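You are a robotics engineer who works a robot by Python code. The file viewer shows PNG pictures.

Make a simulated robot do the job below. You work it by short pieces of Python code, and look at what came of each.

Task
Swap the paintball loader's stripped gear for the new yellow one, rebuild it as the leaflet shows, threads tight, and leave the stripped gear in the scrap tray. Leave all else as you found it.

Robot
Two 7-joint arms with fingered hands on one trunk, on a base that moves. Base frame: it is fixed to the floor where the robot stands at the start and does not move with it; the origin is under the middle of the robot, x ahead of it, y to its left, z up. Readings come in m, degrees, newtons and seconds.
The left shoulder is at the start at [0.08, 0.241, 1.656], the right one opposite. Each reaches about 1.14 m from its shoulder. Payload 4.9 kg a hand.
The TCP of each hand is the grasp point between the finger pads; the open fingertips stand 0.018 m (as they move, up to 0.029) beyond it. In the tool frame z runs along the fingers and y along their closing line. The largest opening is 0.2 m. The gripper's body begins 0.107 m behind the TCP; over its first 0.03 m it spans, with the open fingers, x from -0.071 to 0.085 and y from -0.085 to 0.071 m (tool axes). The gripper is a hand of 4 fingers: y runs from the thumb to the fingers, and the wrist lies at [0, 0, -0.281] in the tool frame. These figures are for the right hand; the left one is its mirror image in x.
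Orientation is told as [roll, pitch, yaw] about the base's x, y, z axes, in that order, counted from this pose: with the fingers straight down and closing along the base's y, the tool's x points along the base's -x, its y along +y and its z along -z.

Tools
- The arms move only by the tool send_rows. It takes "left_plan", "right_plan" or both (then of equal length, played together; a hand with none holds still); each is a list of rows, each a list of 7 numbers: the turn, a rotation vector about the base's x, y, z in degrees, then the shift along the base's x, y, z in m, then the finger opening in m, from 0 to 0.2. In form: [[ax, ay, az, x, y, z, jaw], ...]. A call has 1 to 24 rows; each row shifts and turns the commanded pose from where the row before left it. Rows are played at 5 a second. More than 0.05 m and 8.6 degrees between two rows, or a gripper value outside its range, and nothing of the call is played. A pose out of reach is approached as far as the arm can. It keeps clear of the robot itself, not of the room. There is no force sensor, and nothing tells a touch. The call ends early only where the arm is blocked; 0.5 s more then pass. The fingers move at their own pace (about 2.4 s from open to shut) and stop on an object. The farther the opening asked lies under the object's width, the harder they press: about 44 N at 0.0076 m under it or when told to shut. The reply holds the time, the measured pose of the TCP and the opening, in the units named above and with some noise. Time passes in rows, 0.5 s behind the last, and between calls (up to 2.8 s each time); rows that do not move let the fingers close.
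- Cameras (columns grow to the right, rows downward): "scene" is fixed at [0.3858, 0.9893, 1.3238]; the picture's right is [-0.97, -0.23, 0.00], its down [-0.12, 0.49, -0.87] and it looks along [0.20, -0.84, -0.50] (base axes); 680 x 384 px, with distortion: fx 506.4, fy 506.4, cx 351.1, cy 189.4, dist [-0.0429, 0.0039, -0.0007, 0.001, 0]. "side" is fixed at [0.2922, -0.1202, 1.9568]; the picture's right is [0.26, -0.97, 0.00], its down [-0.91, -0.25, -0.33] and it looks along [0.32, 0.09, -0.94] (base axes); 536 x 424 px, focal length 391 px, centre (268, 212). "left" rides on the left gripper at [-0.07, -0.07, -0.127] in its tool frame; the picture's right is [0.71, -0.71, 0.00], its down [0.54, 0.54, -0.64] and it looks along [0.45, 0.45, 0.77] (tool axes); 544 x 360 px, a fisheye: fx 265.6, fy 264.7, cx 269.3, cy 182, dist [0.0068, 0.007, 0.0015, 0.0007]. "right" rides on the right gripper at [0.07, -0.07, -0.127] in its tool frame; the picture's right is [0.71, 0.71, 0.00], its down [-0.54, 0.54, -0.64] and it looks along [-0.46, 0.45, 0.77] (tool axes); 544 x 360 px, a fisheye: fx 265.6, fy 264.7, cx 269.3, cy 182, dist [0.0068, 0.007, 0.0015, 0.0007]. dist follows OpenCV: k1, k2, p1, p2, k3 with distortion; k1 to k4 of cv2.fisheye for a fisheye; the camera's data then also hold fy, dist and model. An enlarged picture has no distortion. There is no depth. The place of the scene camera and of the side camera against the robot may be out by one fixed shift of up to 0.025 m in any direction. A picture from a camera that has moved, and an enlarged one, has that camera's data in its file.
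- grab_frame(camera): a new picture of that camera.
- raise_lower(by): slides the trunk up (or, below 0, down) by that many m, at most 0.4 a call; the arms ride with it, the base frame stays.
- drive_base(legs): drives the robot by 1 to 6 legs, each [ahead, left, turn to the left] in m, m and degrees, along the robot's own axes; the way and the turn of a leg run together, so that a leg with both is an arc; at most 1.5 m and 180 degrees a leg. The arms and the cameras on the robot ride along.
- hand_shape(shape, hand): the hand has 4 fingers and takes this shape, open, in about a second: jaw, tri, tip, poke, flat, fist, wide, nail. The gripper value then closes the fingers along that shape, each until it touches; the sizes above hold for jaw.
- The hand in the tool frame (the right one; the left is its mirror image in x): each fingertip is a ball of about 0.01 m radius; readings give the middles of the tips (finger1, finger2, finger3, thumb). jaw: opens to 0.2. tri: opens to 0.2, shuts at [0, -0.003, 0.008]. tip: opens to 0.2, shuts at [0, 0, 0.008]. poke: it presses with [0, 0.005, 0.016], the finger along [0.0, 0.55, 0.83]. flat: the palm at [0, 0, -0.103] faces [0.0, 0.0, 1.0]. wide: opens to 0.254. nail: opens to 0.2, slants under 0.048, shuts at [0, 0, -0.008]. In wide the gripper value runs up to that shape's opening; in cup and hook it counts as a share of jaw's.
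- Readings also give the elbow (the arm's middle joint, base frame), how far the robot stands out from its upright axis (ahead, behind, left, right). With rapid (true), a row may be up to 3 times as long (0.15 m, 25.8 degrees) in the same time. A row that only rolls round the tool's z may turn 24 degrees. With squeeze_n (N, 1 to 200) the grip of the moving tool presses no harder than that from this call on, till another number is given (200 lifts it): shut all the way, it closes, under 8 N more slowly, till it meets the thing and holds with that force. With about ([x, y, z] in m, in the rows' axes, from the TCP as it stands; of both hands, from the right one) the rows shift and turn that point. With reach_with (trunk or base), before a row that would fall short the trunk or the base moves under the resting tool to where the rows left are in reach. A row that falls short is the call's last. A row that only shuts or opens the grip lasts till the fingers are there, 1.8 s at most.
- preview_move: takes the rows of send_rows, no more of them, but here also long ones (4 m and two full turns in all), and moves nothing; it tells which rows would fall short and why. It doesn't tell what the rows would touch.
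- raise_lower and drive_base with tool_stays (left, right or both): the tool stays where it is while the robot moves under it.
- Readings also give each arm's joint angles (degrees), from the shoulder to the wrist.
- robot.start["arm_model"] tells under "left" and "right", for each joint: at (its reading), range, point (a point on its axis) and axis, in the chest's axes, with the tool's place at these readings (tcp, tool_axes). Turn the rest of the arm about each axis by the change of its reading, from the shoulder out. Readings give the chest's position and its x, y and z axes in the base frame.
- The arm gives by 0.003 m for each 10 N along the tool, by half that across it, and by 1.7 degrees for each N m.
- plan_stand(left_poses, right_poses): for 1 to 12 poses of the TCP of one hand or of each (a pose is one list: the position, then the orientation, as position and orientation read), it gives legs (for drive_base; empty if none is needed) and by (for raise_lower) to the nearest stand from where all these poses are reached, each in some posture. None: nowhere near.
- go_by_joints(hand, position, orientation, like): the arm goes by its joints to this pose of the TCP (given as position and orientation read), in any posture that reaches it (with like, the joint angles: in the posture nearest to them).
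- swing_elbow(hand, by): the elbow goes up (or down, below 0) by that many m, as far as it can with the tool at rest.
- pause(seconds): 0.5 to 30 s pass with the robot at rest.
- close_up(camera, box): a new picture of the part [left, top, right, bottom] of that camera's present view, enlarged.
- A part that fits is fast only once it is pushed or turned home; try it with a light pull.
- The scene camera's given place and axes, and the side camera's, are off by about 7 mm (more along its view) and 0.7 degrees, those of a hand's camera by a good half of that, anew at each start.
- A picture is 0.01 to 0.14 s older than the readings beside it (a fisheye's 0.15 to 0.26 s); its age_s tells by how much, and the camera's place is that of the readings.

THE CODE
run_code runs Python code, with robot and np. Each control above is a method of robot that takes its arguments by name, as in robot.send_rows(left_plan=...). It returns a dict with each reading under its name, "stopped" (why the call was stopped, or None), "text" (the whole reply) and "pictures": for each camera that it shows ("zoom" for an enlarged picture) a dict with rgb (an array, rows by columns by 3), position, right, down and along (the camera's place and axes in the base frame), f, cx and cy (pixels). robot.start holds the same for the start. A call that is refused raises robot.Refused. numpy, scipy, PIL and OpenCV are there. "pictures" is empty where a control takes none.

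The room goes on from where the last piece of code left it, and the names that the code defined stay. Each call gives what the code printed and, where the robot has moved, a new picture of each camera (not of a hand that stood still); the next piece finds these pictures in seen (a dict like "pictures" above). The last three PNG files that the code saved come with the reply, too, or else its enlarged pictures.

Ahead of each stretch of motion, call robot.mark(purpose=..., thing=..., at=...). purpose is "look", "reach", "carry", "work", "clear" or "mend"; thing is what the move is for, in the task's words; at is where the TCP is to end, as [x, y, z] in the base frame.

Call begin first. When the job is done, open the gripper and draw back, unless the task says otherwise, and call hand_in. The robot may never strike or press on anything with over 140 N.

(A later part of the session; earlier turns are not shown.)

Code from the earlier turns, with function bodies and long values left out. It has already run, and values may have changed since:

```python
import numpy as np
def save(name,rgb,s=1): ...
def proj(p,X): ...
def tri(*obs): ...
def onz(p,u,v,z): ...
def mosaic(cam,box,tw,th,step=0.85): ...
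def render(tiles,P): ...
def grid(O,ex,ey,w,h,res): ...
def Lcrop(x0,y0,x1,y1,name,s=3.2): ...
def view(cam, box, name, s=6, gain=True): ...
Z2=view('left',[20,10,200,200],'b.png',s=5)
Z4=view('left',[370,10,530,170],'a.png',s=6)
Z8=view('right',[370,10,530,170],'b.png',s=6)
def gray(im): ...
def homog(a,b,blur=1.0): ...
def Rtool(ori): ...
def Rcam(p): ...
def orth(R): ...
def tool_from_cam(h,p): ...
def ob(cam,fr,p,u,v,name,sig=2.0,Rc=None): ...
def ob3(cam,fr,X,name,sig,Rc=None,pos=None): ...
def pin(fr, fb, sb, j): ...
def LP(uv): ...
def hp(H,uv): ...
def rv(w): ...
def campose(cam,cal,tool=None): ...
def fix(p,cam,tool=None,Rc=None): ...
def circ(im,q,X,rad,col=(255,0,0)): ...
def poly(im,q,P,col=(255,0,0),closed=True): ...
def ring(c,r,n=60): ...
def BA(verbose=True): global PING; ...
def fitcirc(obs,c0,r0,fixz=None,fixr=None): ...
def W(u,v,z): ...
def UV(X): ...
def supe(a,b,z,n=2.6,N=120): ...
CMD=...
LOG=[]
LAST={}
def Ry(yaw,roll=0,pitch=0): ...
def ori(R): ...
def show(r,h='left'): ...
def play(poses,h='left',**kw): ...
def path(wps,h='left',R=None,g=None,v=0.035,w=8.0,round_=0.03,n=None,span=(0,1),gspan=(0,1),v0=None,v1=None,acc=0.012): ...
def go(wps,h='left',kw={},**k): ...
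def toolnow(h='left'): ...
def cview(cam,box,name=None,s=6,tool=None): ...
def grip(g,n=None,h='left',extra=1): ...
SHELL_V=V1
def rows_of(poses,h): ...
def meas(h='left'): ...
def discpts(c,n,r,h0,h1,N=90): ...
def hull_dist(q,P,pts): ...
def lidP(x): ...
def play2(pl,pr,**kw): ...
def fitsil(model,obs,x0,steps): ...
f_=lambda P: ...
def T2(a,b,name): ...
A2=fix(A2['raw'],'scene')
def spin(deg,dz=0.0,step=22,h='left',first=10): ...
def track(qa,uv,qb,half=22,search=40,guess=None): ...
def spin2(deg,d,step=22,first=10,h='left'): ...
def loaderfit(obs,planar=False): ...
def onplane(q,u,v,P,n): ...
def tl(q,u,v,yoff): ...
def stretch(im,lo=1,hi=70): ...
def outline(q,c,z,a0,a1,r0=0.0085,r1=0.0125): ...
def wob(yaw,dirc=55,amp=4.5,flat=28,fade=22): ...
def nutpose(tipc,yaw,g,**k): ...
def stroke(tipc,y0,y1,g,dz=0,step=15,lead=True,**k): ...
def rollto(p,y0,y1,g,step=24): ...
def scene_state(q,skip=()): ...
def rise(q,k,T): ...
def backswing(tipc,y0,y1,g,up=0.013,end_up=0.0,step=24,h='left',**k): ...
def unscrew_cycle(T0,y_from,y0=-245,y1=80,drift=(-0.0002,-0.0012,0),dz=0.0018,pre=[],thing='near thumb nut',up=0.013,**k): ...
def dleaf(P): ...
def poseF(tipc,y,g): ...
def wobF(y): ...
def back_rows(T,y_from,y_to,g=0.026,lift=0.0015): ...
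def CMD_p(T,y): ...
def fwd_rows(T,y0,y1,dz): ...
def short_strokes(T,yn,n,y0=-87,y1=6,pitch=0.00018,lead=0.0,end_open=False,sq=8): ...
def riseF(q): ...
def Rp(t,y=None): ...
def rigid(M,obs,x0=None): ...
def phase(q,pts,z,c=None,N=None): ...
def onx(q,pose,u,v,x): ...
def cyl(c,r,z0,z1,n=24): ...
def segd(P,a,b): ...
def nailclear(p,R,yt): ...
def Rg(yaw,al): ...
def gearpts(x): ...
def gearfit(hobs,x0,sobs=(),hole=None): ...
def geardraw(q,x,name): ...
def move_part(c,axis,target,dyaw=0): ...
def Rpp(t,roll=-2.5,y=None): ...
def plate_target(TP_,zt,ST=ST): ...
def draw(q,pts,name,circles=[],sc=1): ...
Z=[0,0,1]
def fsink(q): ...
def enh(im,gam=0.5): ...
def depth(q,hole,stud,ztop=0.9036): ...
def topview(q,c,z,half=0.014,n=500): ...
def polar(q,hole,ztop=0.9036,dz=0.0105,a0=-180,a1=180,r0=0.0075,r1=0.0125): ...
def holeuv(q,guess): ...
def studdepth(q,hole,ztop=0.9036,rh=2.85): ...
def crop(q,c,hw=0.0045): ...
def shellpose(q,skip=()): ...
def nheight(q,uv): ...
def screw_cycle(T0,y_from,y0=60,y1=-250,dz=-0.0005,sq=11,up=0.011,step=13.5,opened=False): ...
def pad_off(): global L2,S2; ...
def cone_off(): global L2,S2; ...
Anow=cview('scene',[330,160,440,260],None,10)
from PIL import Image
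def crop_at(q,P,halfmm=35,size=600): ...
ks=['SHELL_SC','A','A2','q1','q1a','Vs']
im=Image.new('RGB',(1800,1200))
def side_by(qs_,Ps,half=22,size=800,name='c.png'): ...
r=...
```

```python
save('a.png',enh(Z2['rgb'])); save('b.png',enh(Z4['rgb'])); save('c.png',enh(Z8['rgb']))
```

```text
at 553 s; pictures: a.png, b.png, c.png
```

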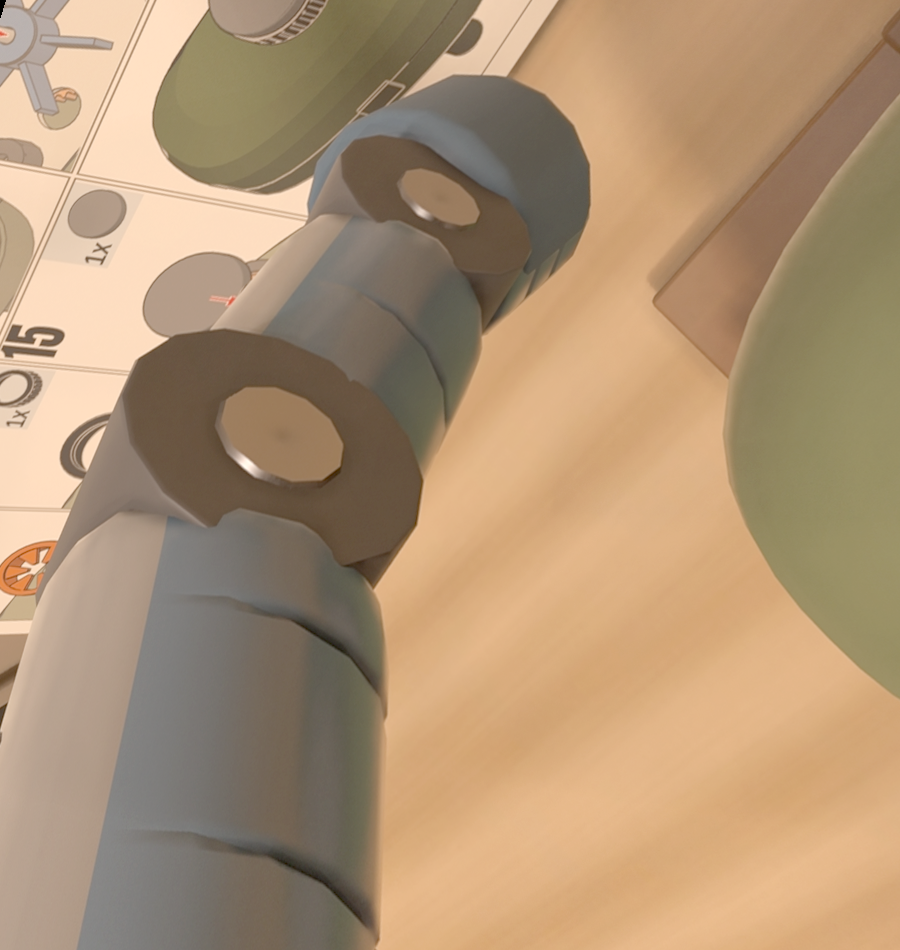

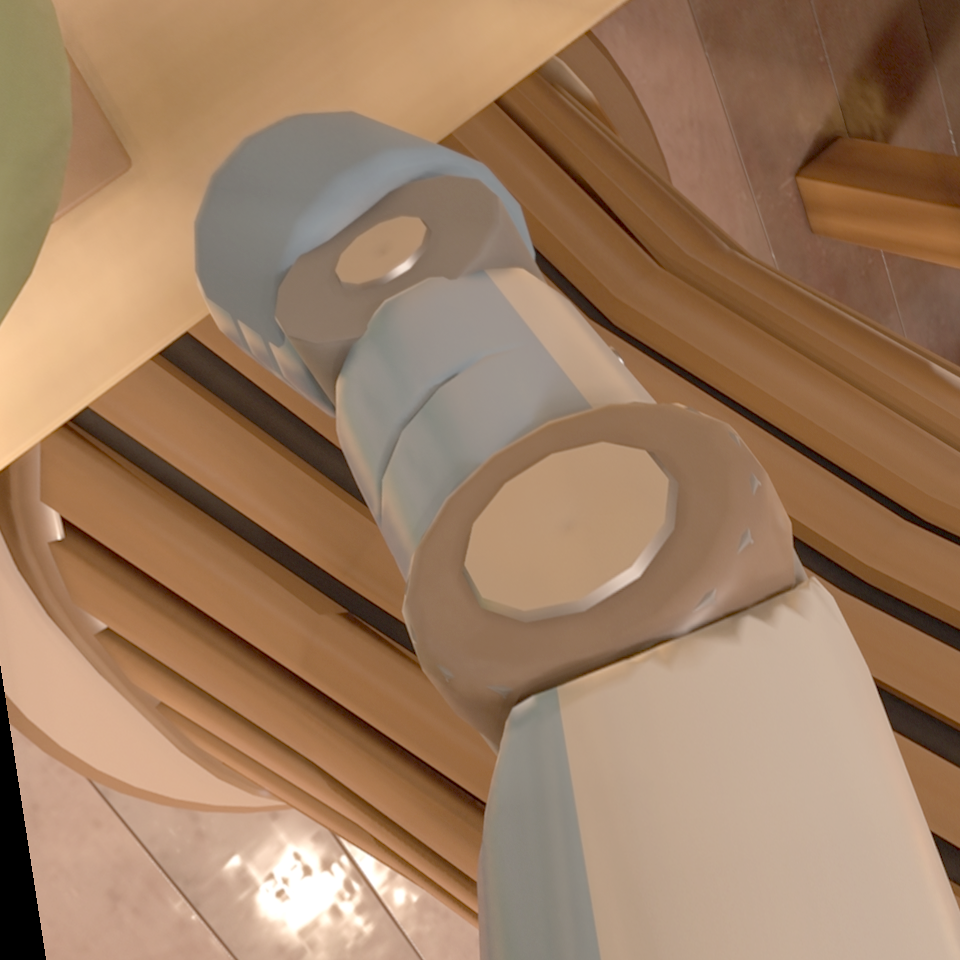

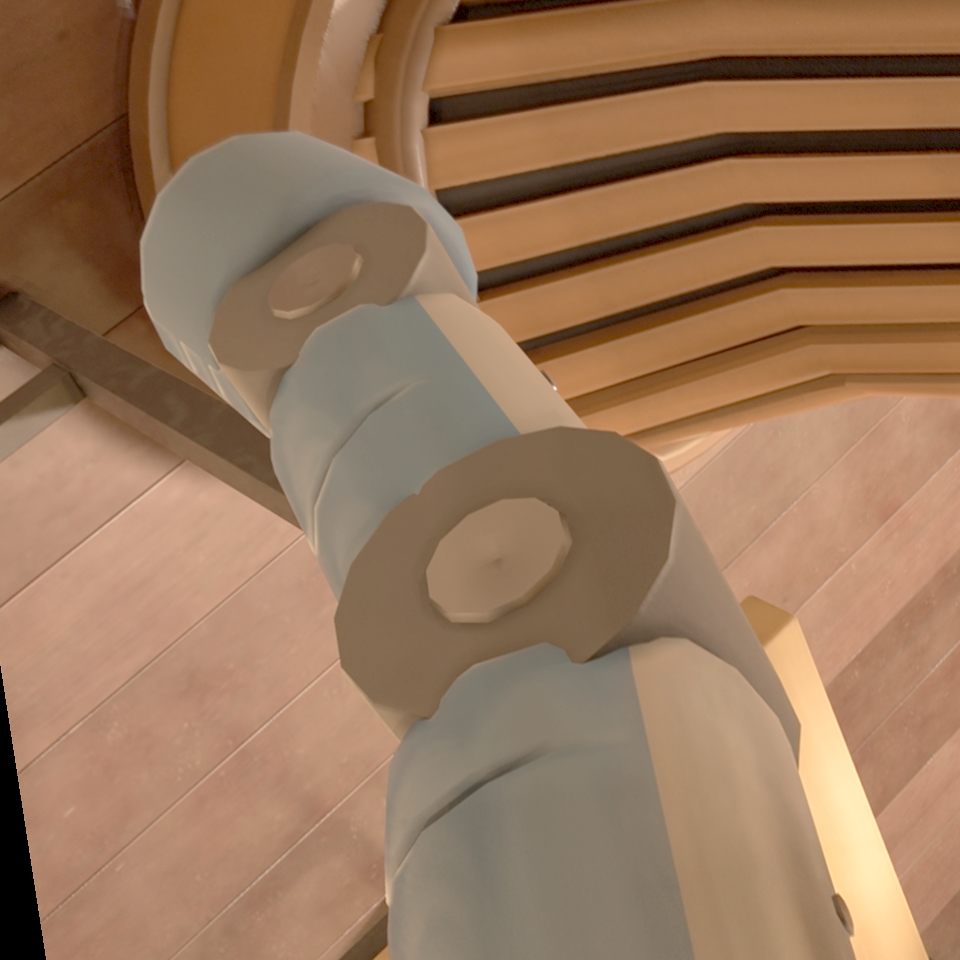

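```python
fr=robot.grab_frame(camera='side')['pictures']['side']; save('a.png',enh(fr['rgb']))
fr=robot.grab_frame(camera='scene')['pictures']['scene']; save('b.png',enh(fr['rgb']))
ql_=cview('side',[30,90,190,210],'c.png',8)
```

```text
at 553 s; pictures: a.png, b.png, c.png
```

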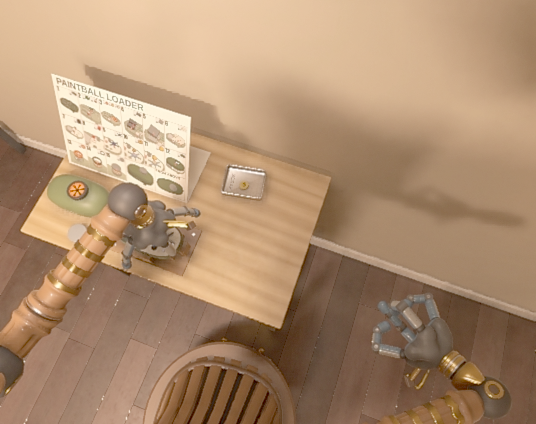

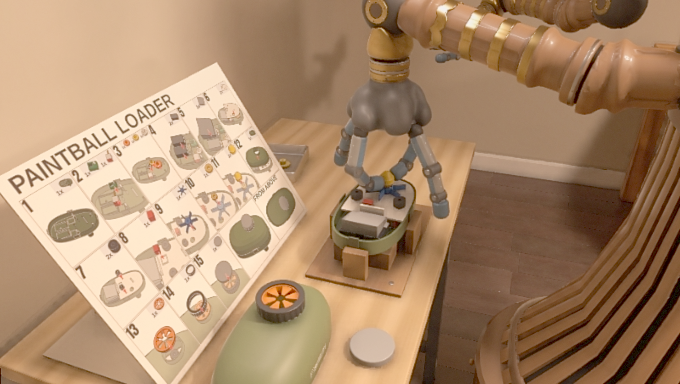

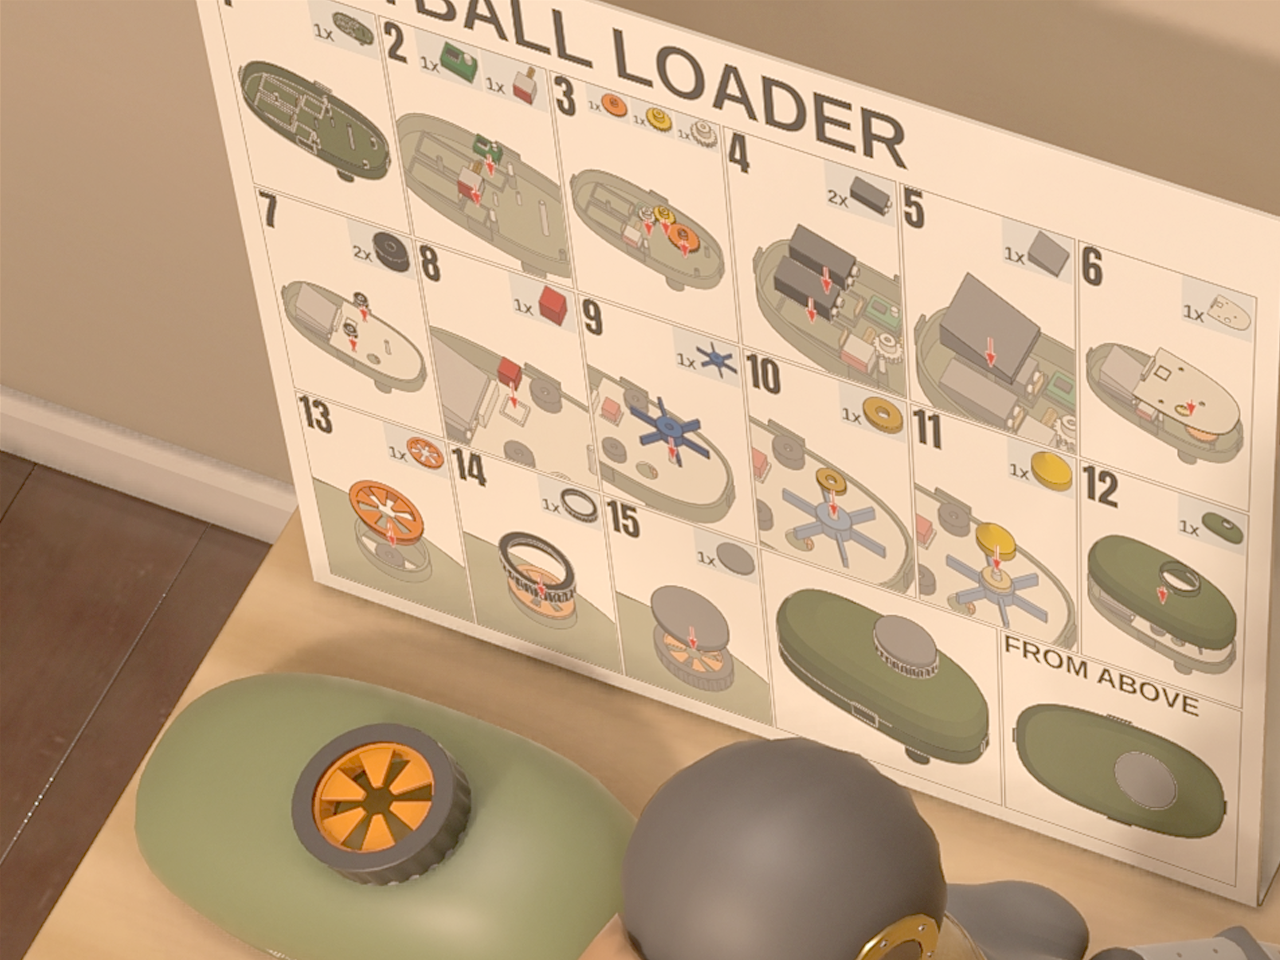

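```python
p=CMD['left']['p'].copy(); Rk=CMD['left']['R']
robot.mark(purpose='work',thing='yellow cone',at=[float(p[0]),float(p[1]),float(p[2]-0.002)])
r=play([(p,Rk,0),(p-Z*0.001,Rk,0),(p-Z*0.002,Rk,0)],squeeze_n=12)
print(r['left_fingertips'])
A9=cview('scene',[330,160,440,260],None,10)
side_by([A2,Anow,A9],[[0.5135,0.248,0.908]]*3,22,660)
```

```text
Traceback (most recent call last):
  File "code237", line 3, in <module>
    r=play([(p,Rk,0),(p-Z*0.001,Rk,0),(p-Z*0.002,Rk,0)],squeeze_n=12)
                        ~^~~~~~
TypeError: can't multiply sequence by non-int of type 'float'
at 553 s; pictures: none, as the robot has not moved
```

```python
UP=np.array([0,0,1.0])
r=play([(p,Rk,0),(p-UP*0.001,Rk,0),(p-UP*0.002,Rk,0)],squeeze_n=12)
print(r['left_fingertips'])
A9=cview('scene',[330,160,440,260],None,10)
side_by([A2,Anow,A9],[[0.5135,0.248,0.908]]*3,22,660)
```

```text
t 553.7 stop None pos [0.5129, 0.2479, 0.9074] ori [-0.6, 0.2, -35.0] open 0.0215 | cmd [0.5133 0.2457 0.9074] [  0.   0. -35.] d(mm) [-0.4  2.2  0. ]
[[-0.1161, 0.0004, 0.0055], [-0.0008, 0.0206, -0.0086], [0.1169, 0.0004, 0.0065], [0.0001, -0.0182, -0.0097]]
at 554 s; pictures: scene, side, c.png
```

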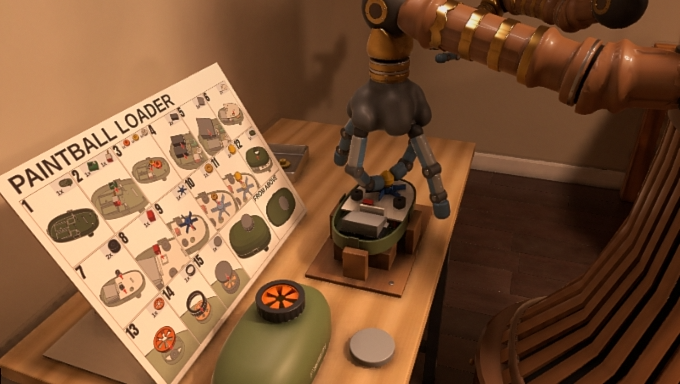

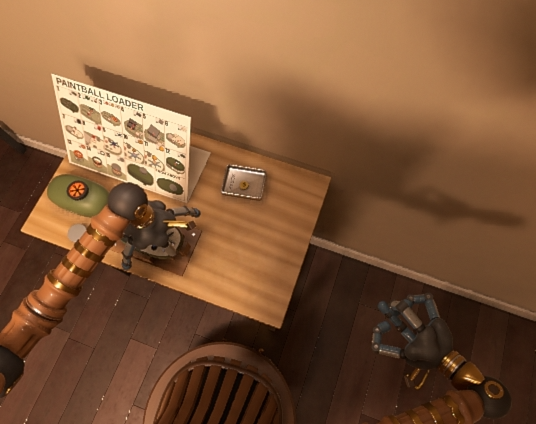

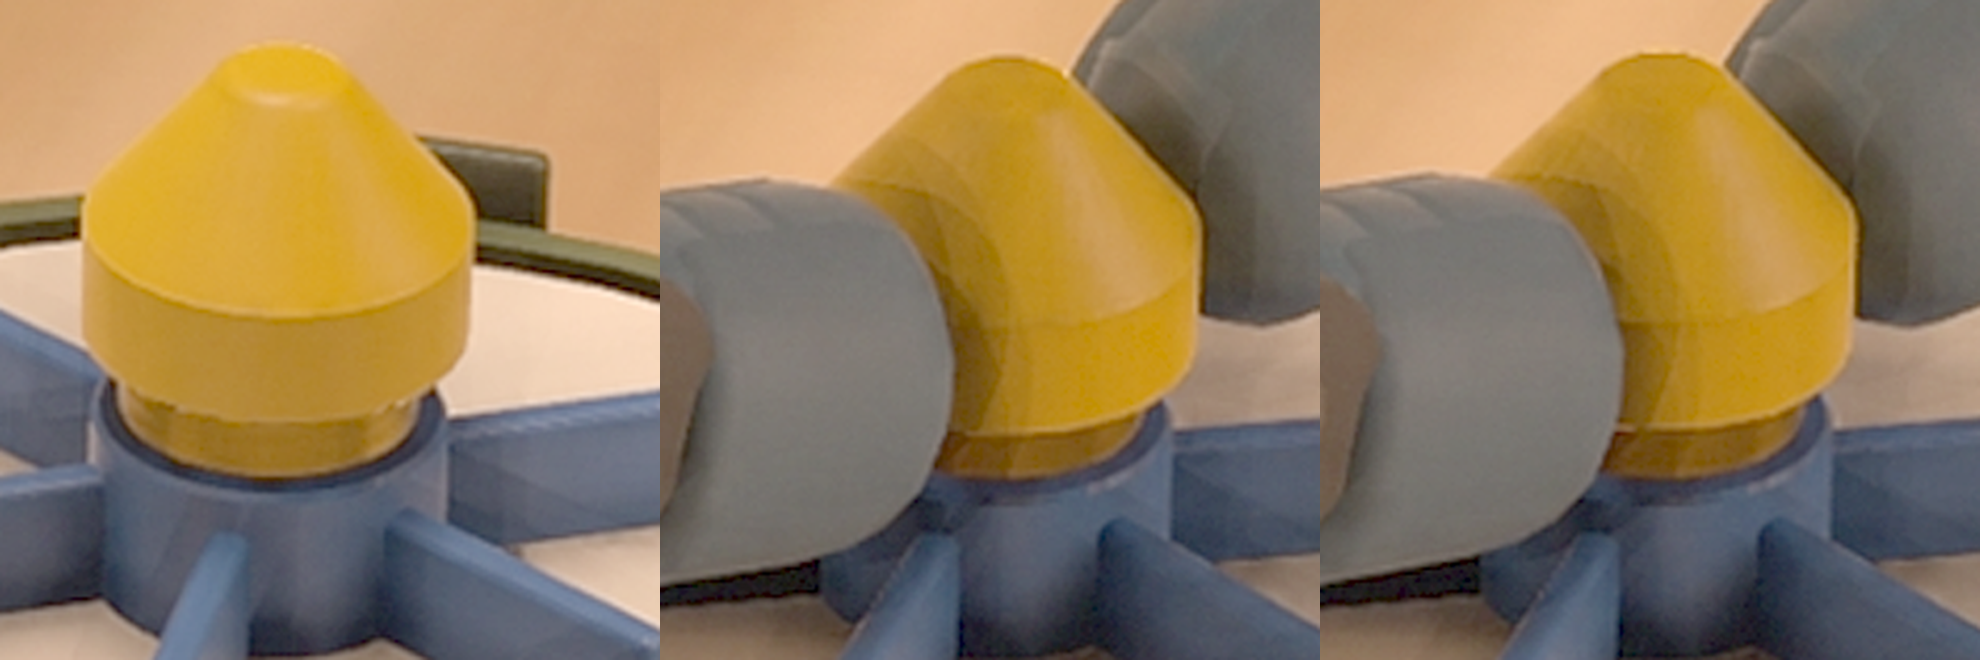

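```python
p=CMD['left']['p'].copy()
robot.mark(purpose='work',thing='yellow cone',at=[float(p[0]),float(p[1]),float(p[2]+0.0045)])
r=play([(p+UP*0.002,Rk,0),(p+UP*0.0035,Rk,0),(p+UP*0.0045,Rk,0)],squeeze_n=6)
print(r['left_fingertips'])
A10=cview('scene',[330,160,440,260],None,10)
side_by([A2,A9,A10],[[0.5135,0.248,0.908]]*3,22,660)
```

```text
t 554.6 stop None pos [0.5128, 0.248, 0.9092] ori [-0.4, 0.4, -35.1] open 0.0206 | cmd [0.5133 0.2457 0.9119] [  0.   0. -35.] d(mm) [-0.5  2.3 -2.7]
[[-0.1161, 0.0004, 0.0055], [0.0003, 0.0202, -0.0083], [0.1152, 0.0002, 0.0079], [0.0002, -0.0193, -0.0095]]
at 555 s; pictures: scene, side, c.png
```

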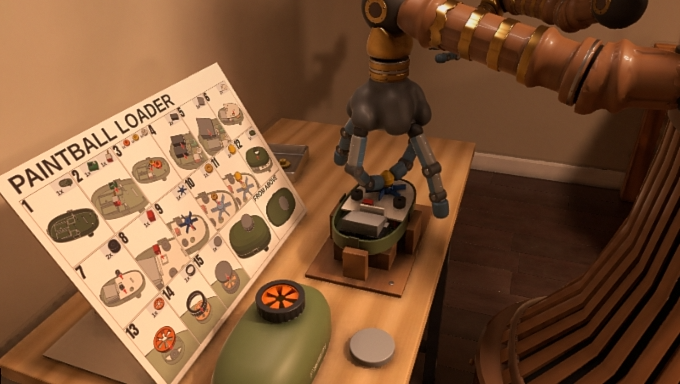

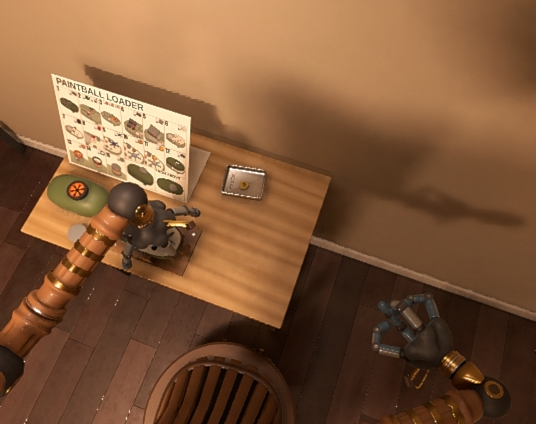

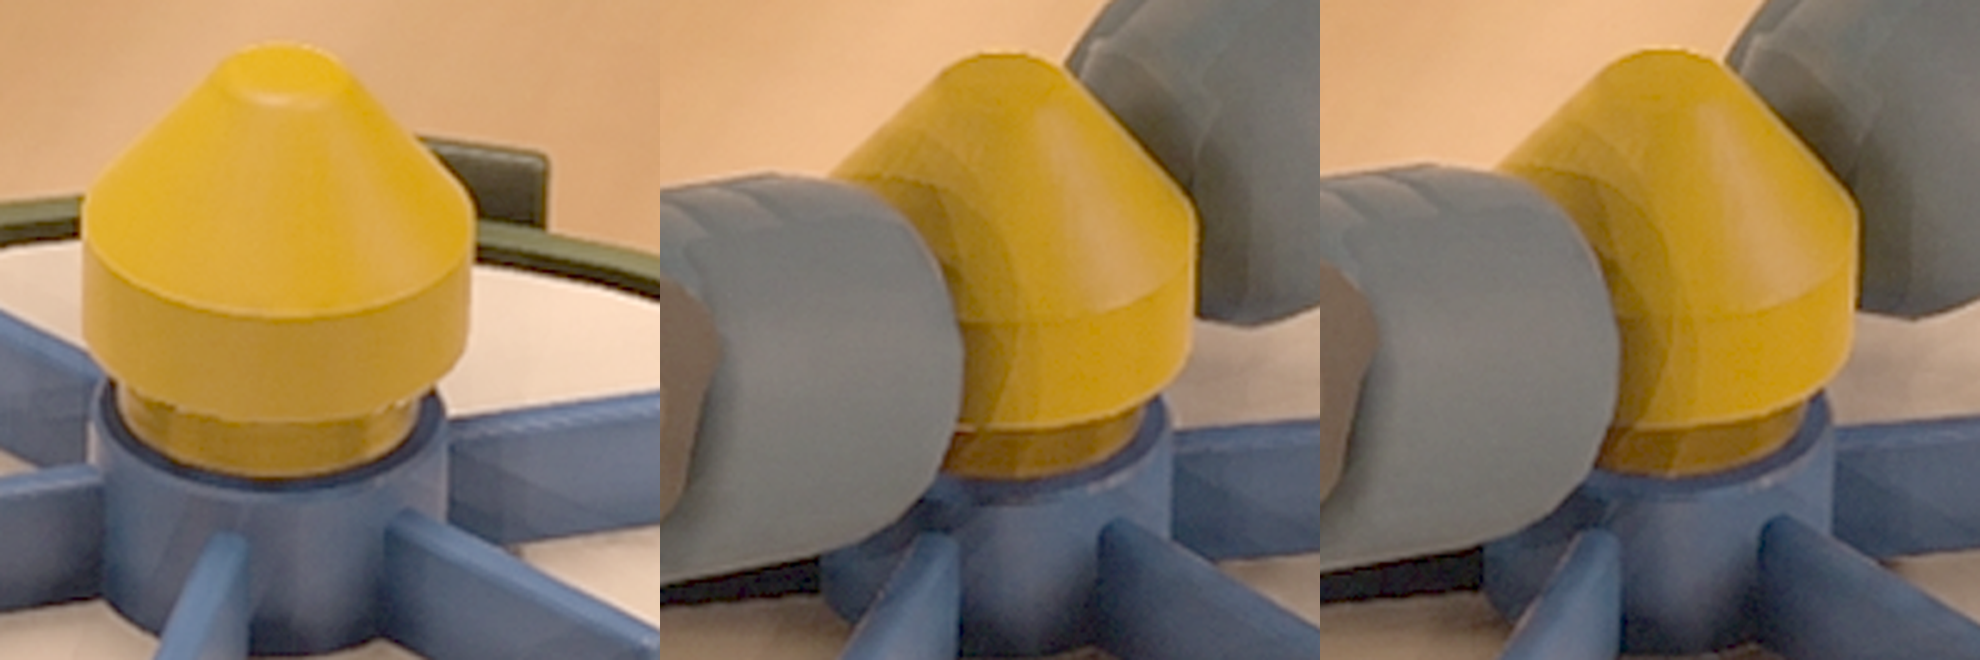

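```python
p=CMD['left']['p'].copy()
robot.mark(purpose='work',thing='yellow cone',at=[float(p[0]),float(p[1]),float(p[2]+0.002)])
r=play([(p+UP*0.001,Rk,0),(p+UP*0.002,Rk,0)])
print(r['left_fingertips'])
A11=cview('scene',[330,160,440,260],None,10)
side_by([A9,A10,A11],[[0.5135,0.248,0.908]]*3,22,660)
```

```text
t 555.4 stop None pos [0.5127, 0.2479, 0.9122] ori [-0.4, 0.4, -35.1] open 0.0187 | cmd [0.5133 0.2457 0.9139] [  0.   0. -35.] d(mm) [-0.6  2.2 -1.7]
[[-0.1161, 0.0004, 0.0055], [-0.0001, 0.0195, -0.0071], [0.1152, 0.0002, 0.0079], [0.0003, -0.0184, -0.0076]]
at 555 s; pictures: scene, side, c.png
```

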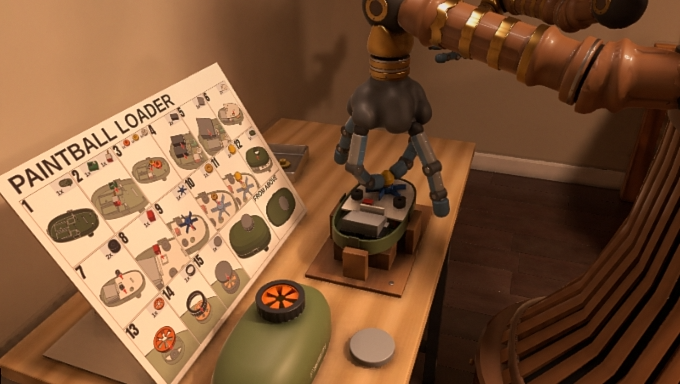

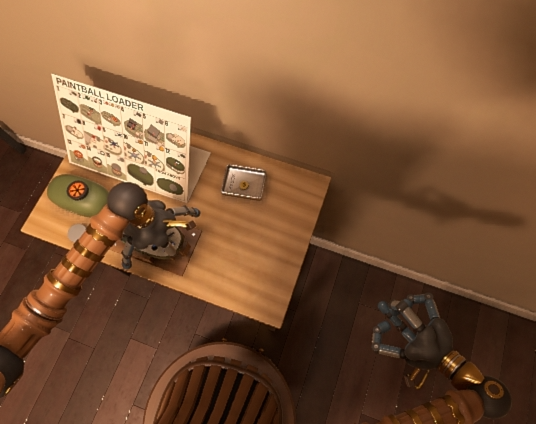

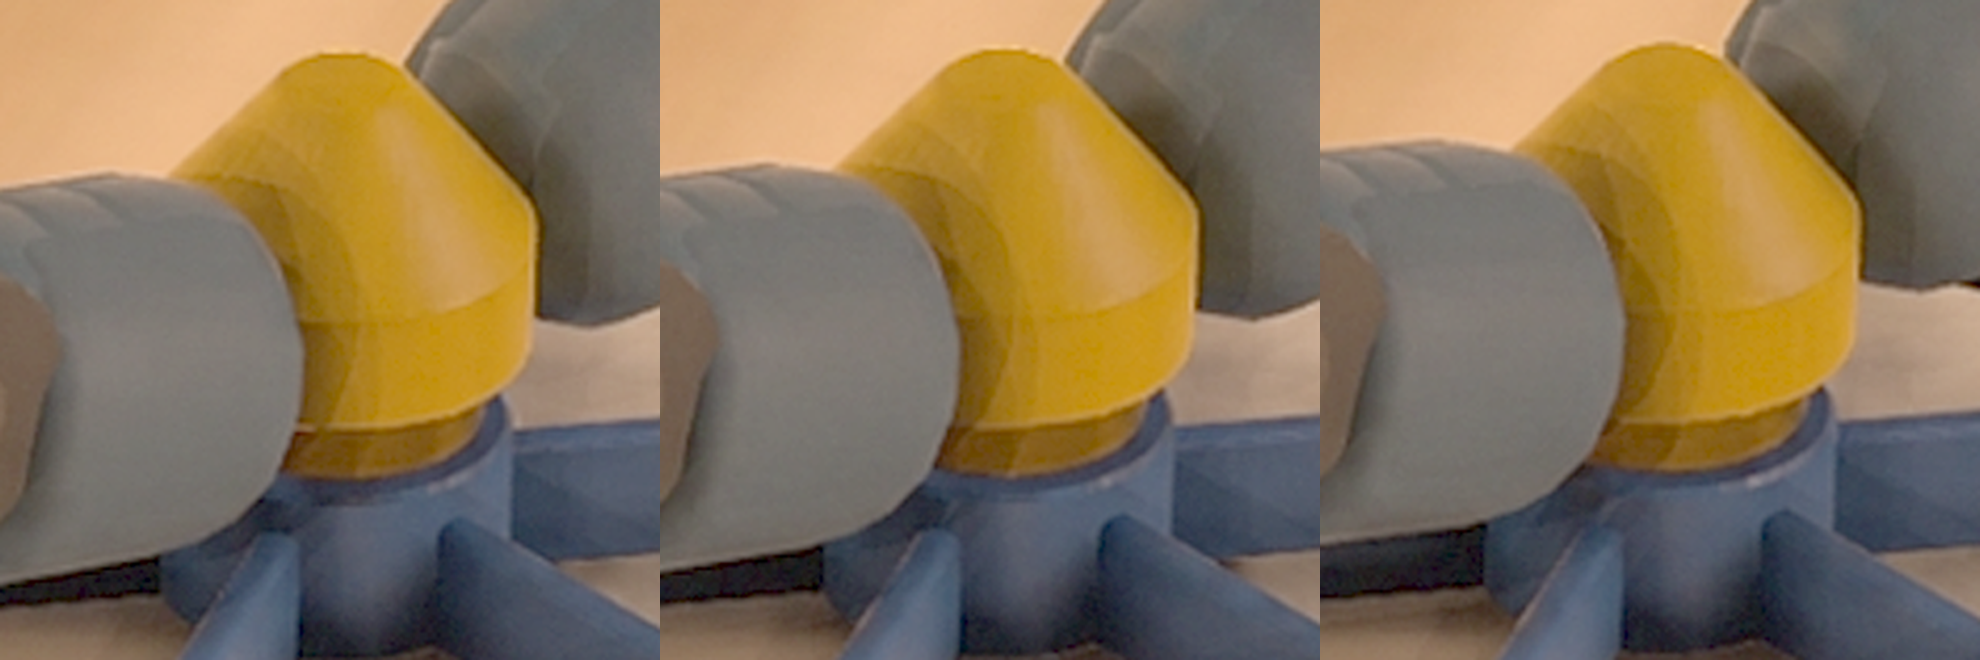

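```python
TS=cview('scene',[200,260,350,384],'a.png',8)
TB=cview('side',[40,160,120,230],'b.png',12)
cs=[(np.array([0.5887,0.5482,0.9075]),0.030)]
save('c.png',enh(SHELL_V['rgb']))
```

```text
at 555 s; pictures: a.png, b.png, c.png
```

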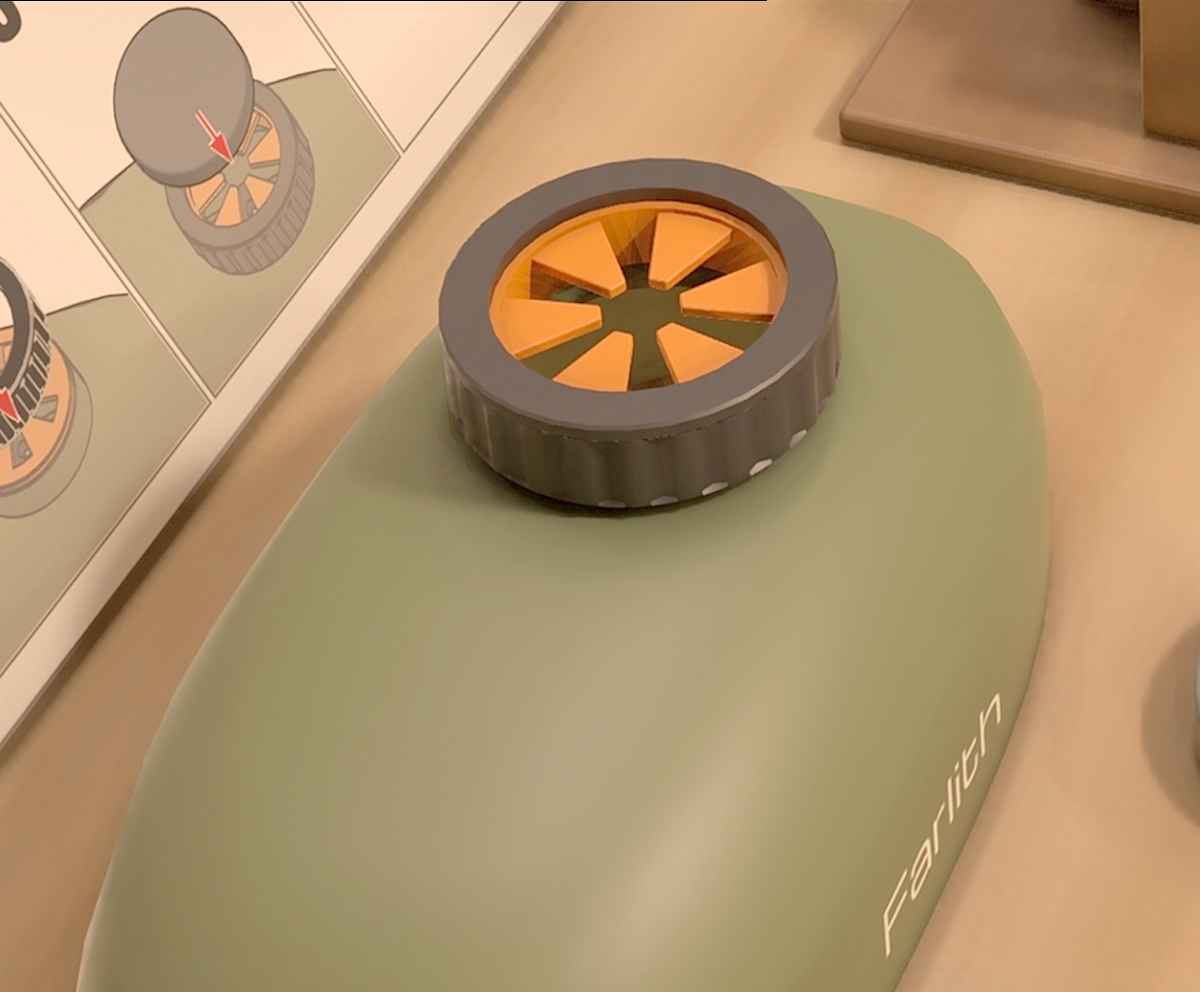

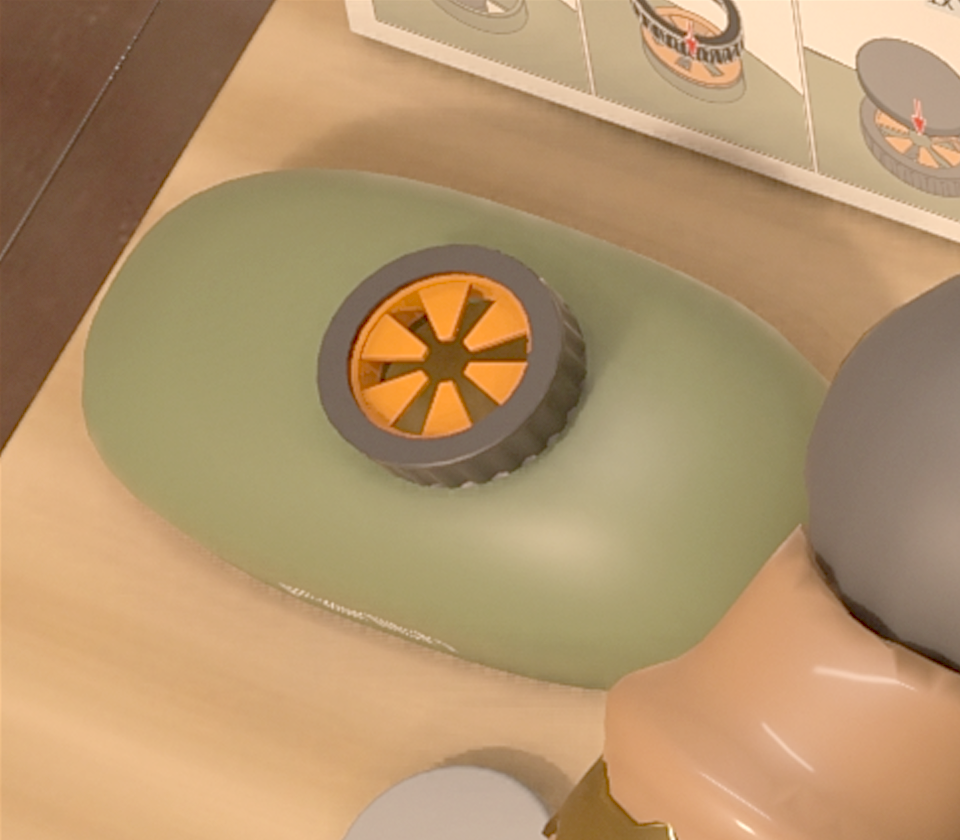

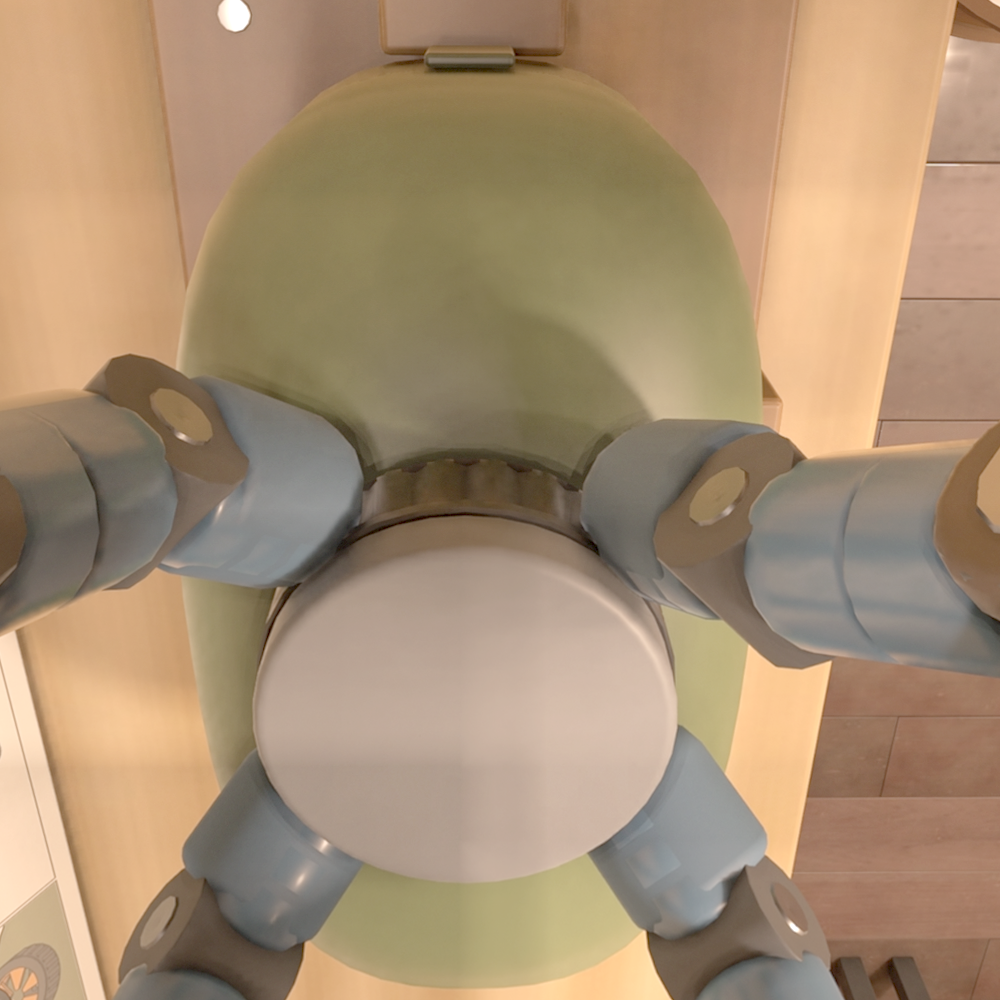

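```python
obs=[(TS,[(492,310),(640,189),(787,280),(640,392),(530,236),(750,222),(750,347),(530,365)]),(TB,[(349,372),(450,271),(533,335),(430,438),(380,298),(510,287),(505,403),(368,418)])]
print(fitcirc(obs,[0.5887,0.548,0.9075],0.022))
obs=[(TS,[(439,310),(650,158),(836,270),(625,428),(500,204),(790,194),(790,368),(490,392)]),(TB,[(318,370),(460,244),(563,335),(425,466),(365,277),(530,270),(525,422),(345,434)])]
x,e=fitcirc(obs,[0.5887,0.548,0.9075],0.030); print(x,e)
COL_T=x
```

```text
(array([0.5894, 0.5469, 0.9026, 0.0223]), 0.0004)
[0.5893 0.5468 0.9029 0.0297] 0.00028
at 555 s; pictures: none, as the robot has not moved
```

```python
p=CMD['left']['p'].copy()
end=np.array([0.527,0.30,0.975])
robot.mark(purpose='clear',thing='yellow cone',at=end.tolist())
poses=[(p,Rk,0.036)]
CMD['left']['g']=0.036
pp=path([p+UP*0.04,end],R=Ry(-42),g=0.06,v=0.035,v1=0.012,span=(0.4,1))
CMD['left']['g']=0.0
r=play(poses+pp)
r=robot.hand_shape(shape='jaw',hand='left'); LAST.update(r); CMD['left']['g']=0.2
print(r['left_position'],r['left_opening'],r['left_fingertips'])
A12=cview('scene',[330,160,440,260],'a.png',10)
side_by([A2,A12],[[0.5135,0.248,0.908]]*2,22,800)
```

```text
t 557.9 stop None pos [0.5257, 0.303, 0.9729] ori [-0.4, 0.1, -41.7] open 0.0584 | cmd [0.527 0.3   0.975] [  0.   0. -42.] d(mm) [-1.3  3.  -2.1]
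[0.5256, 0.3031, 0.9727] 0.1901 [[-0.1101, -0.0004, 0.0079], [-0.0002, 0.1081, 0.009], [0.1108, 0.0003, 0.0076], [0.0002, -0.1099, 0.0076]]
at 559 s; pictures: scene, left, side, a.png, c.png
```

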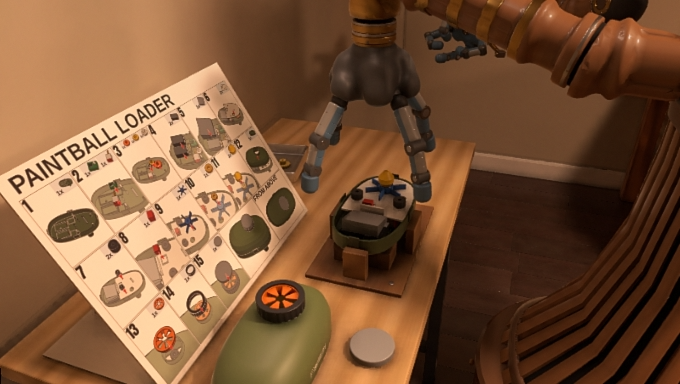

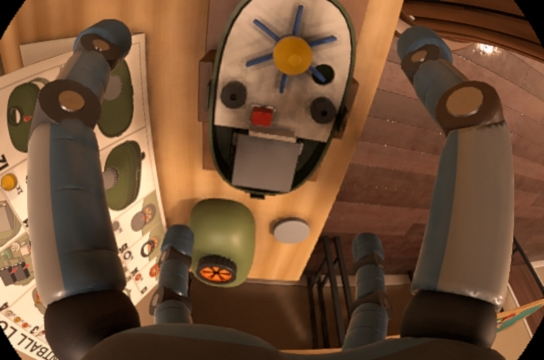

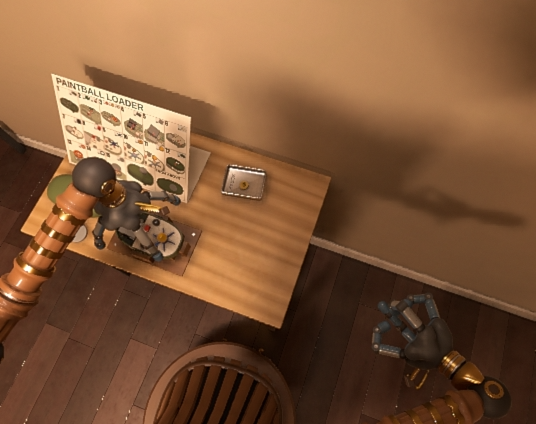

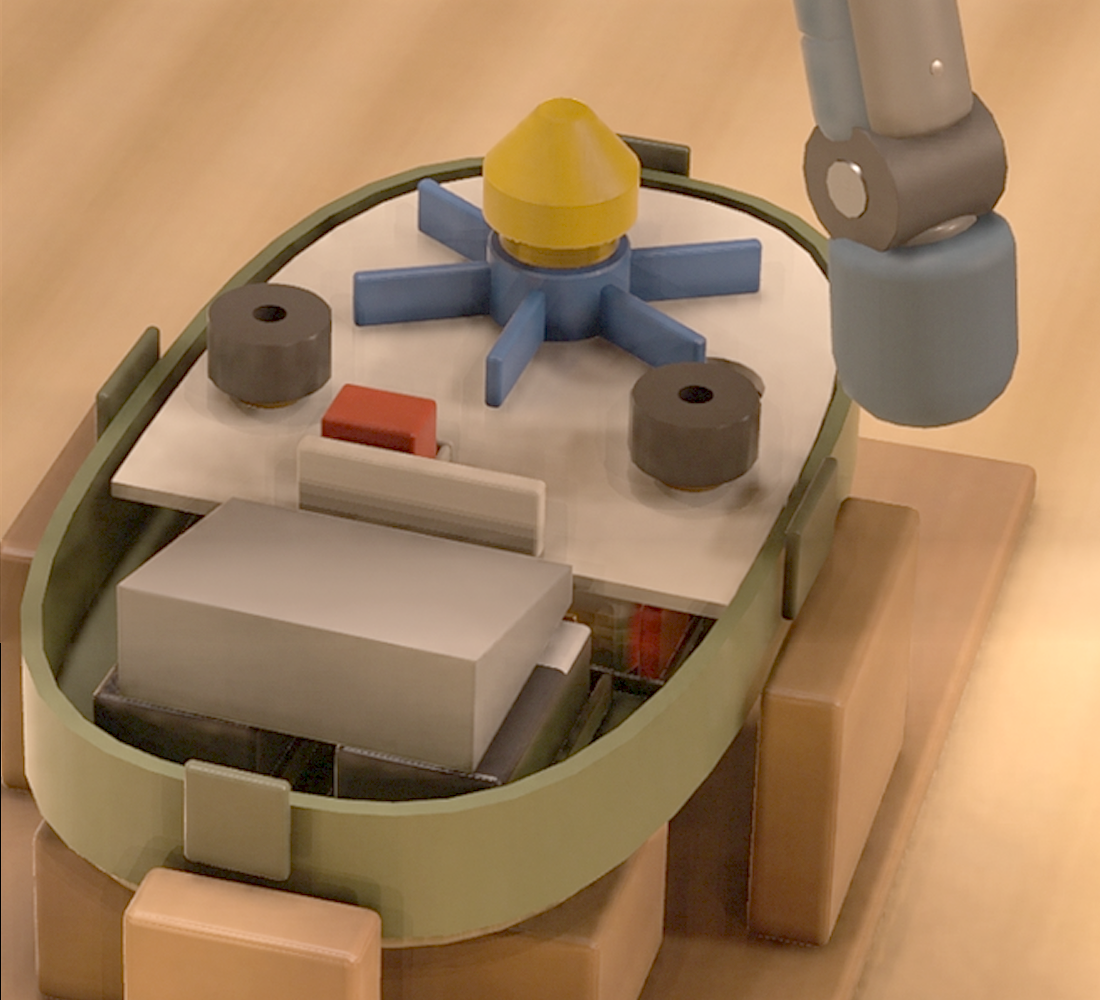

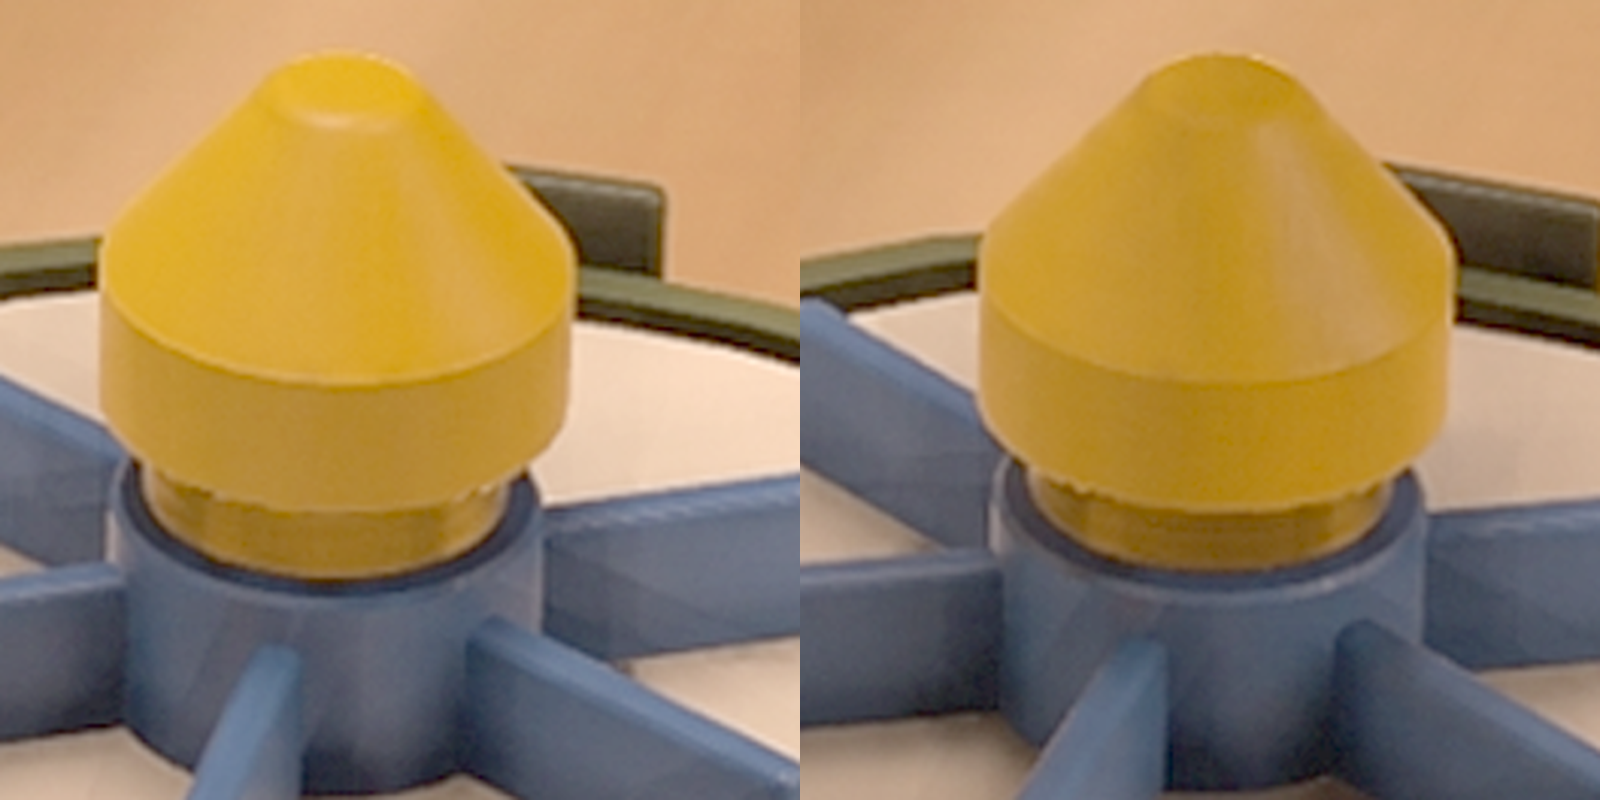

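```python
LI=cview('left',[190,0,380,205],'l.png',5,tool=meas('left'))
im=Image.new('RGB',(2000,1000))
im.paste(crop_at(A2,[0.519,0.30,0.885],72,1000),(0,0)); im.paste(crop_at(A12,[0.519,0.30,0.885],72,1000),(1000,0)); im.save('c.png')
```

```text
at 559 s; pictures: l.png, c.png
```

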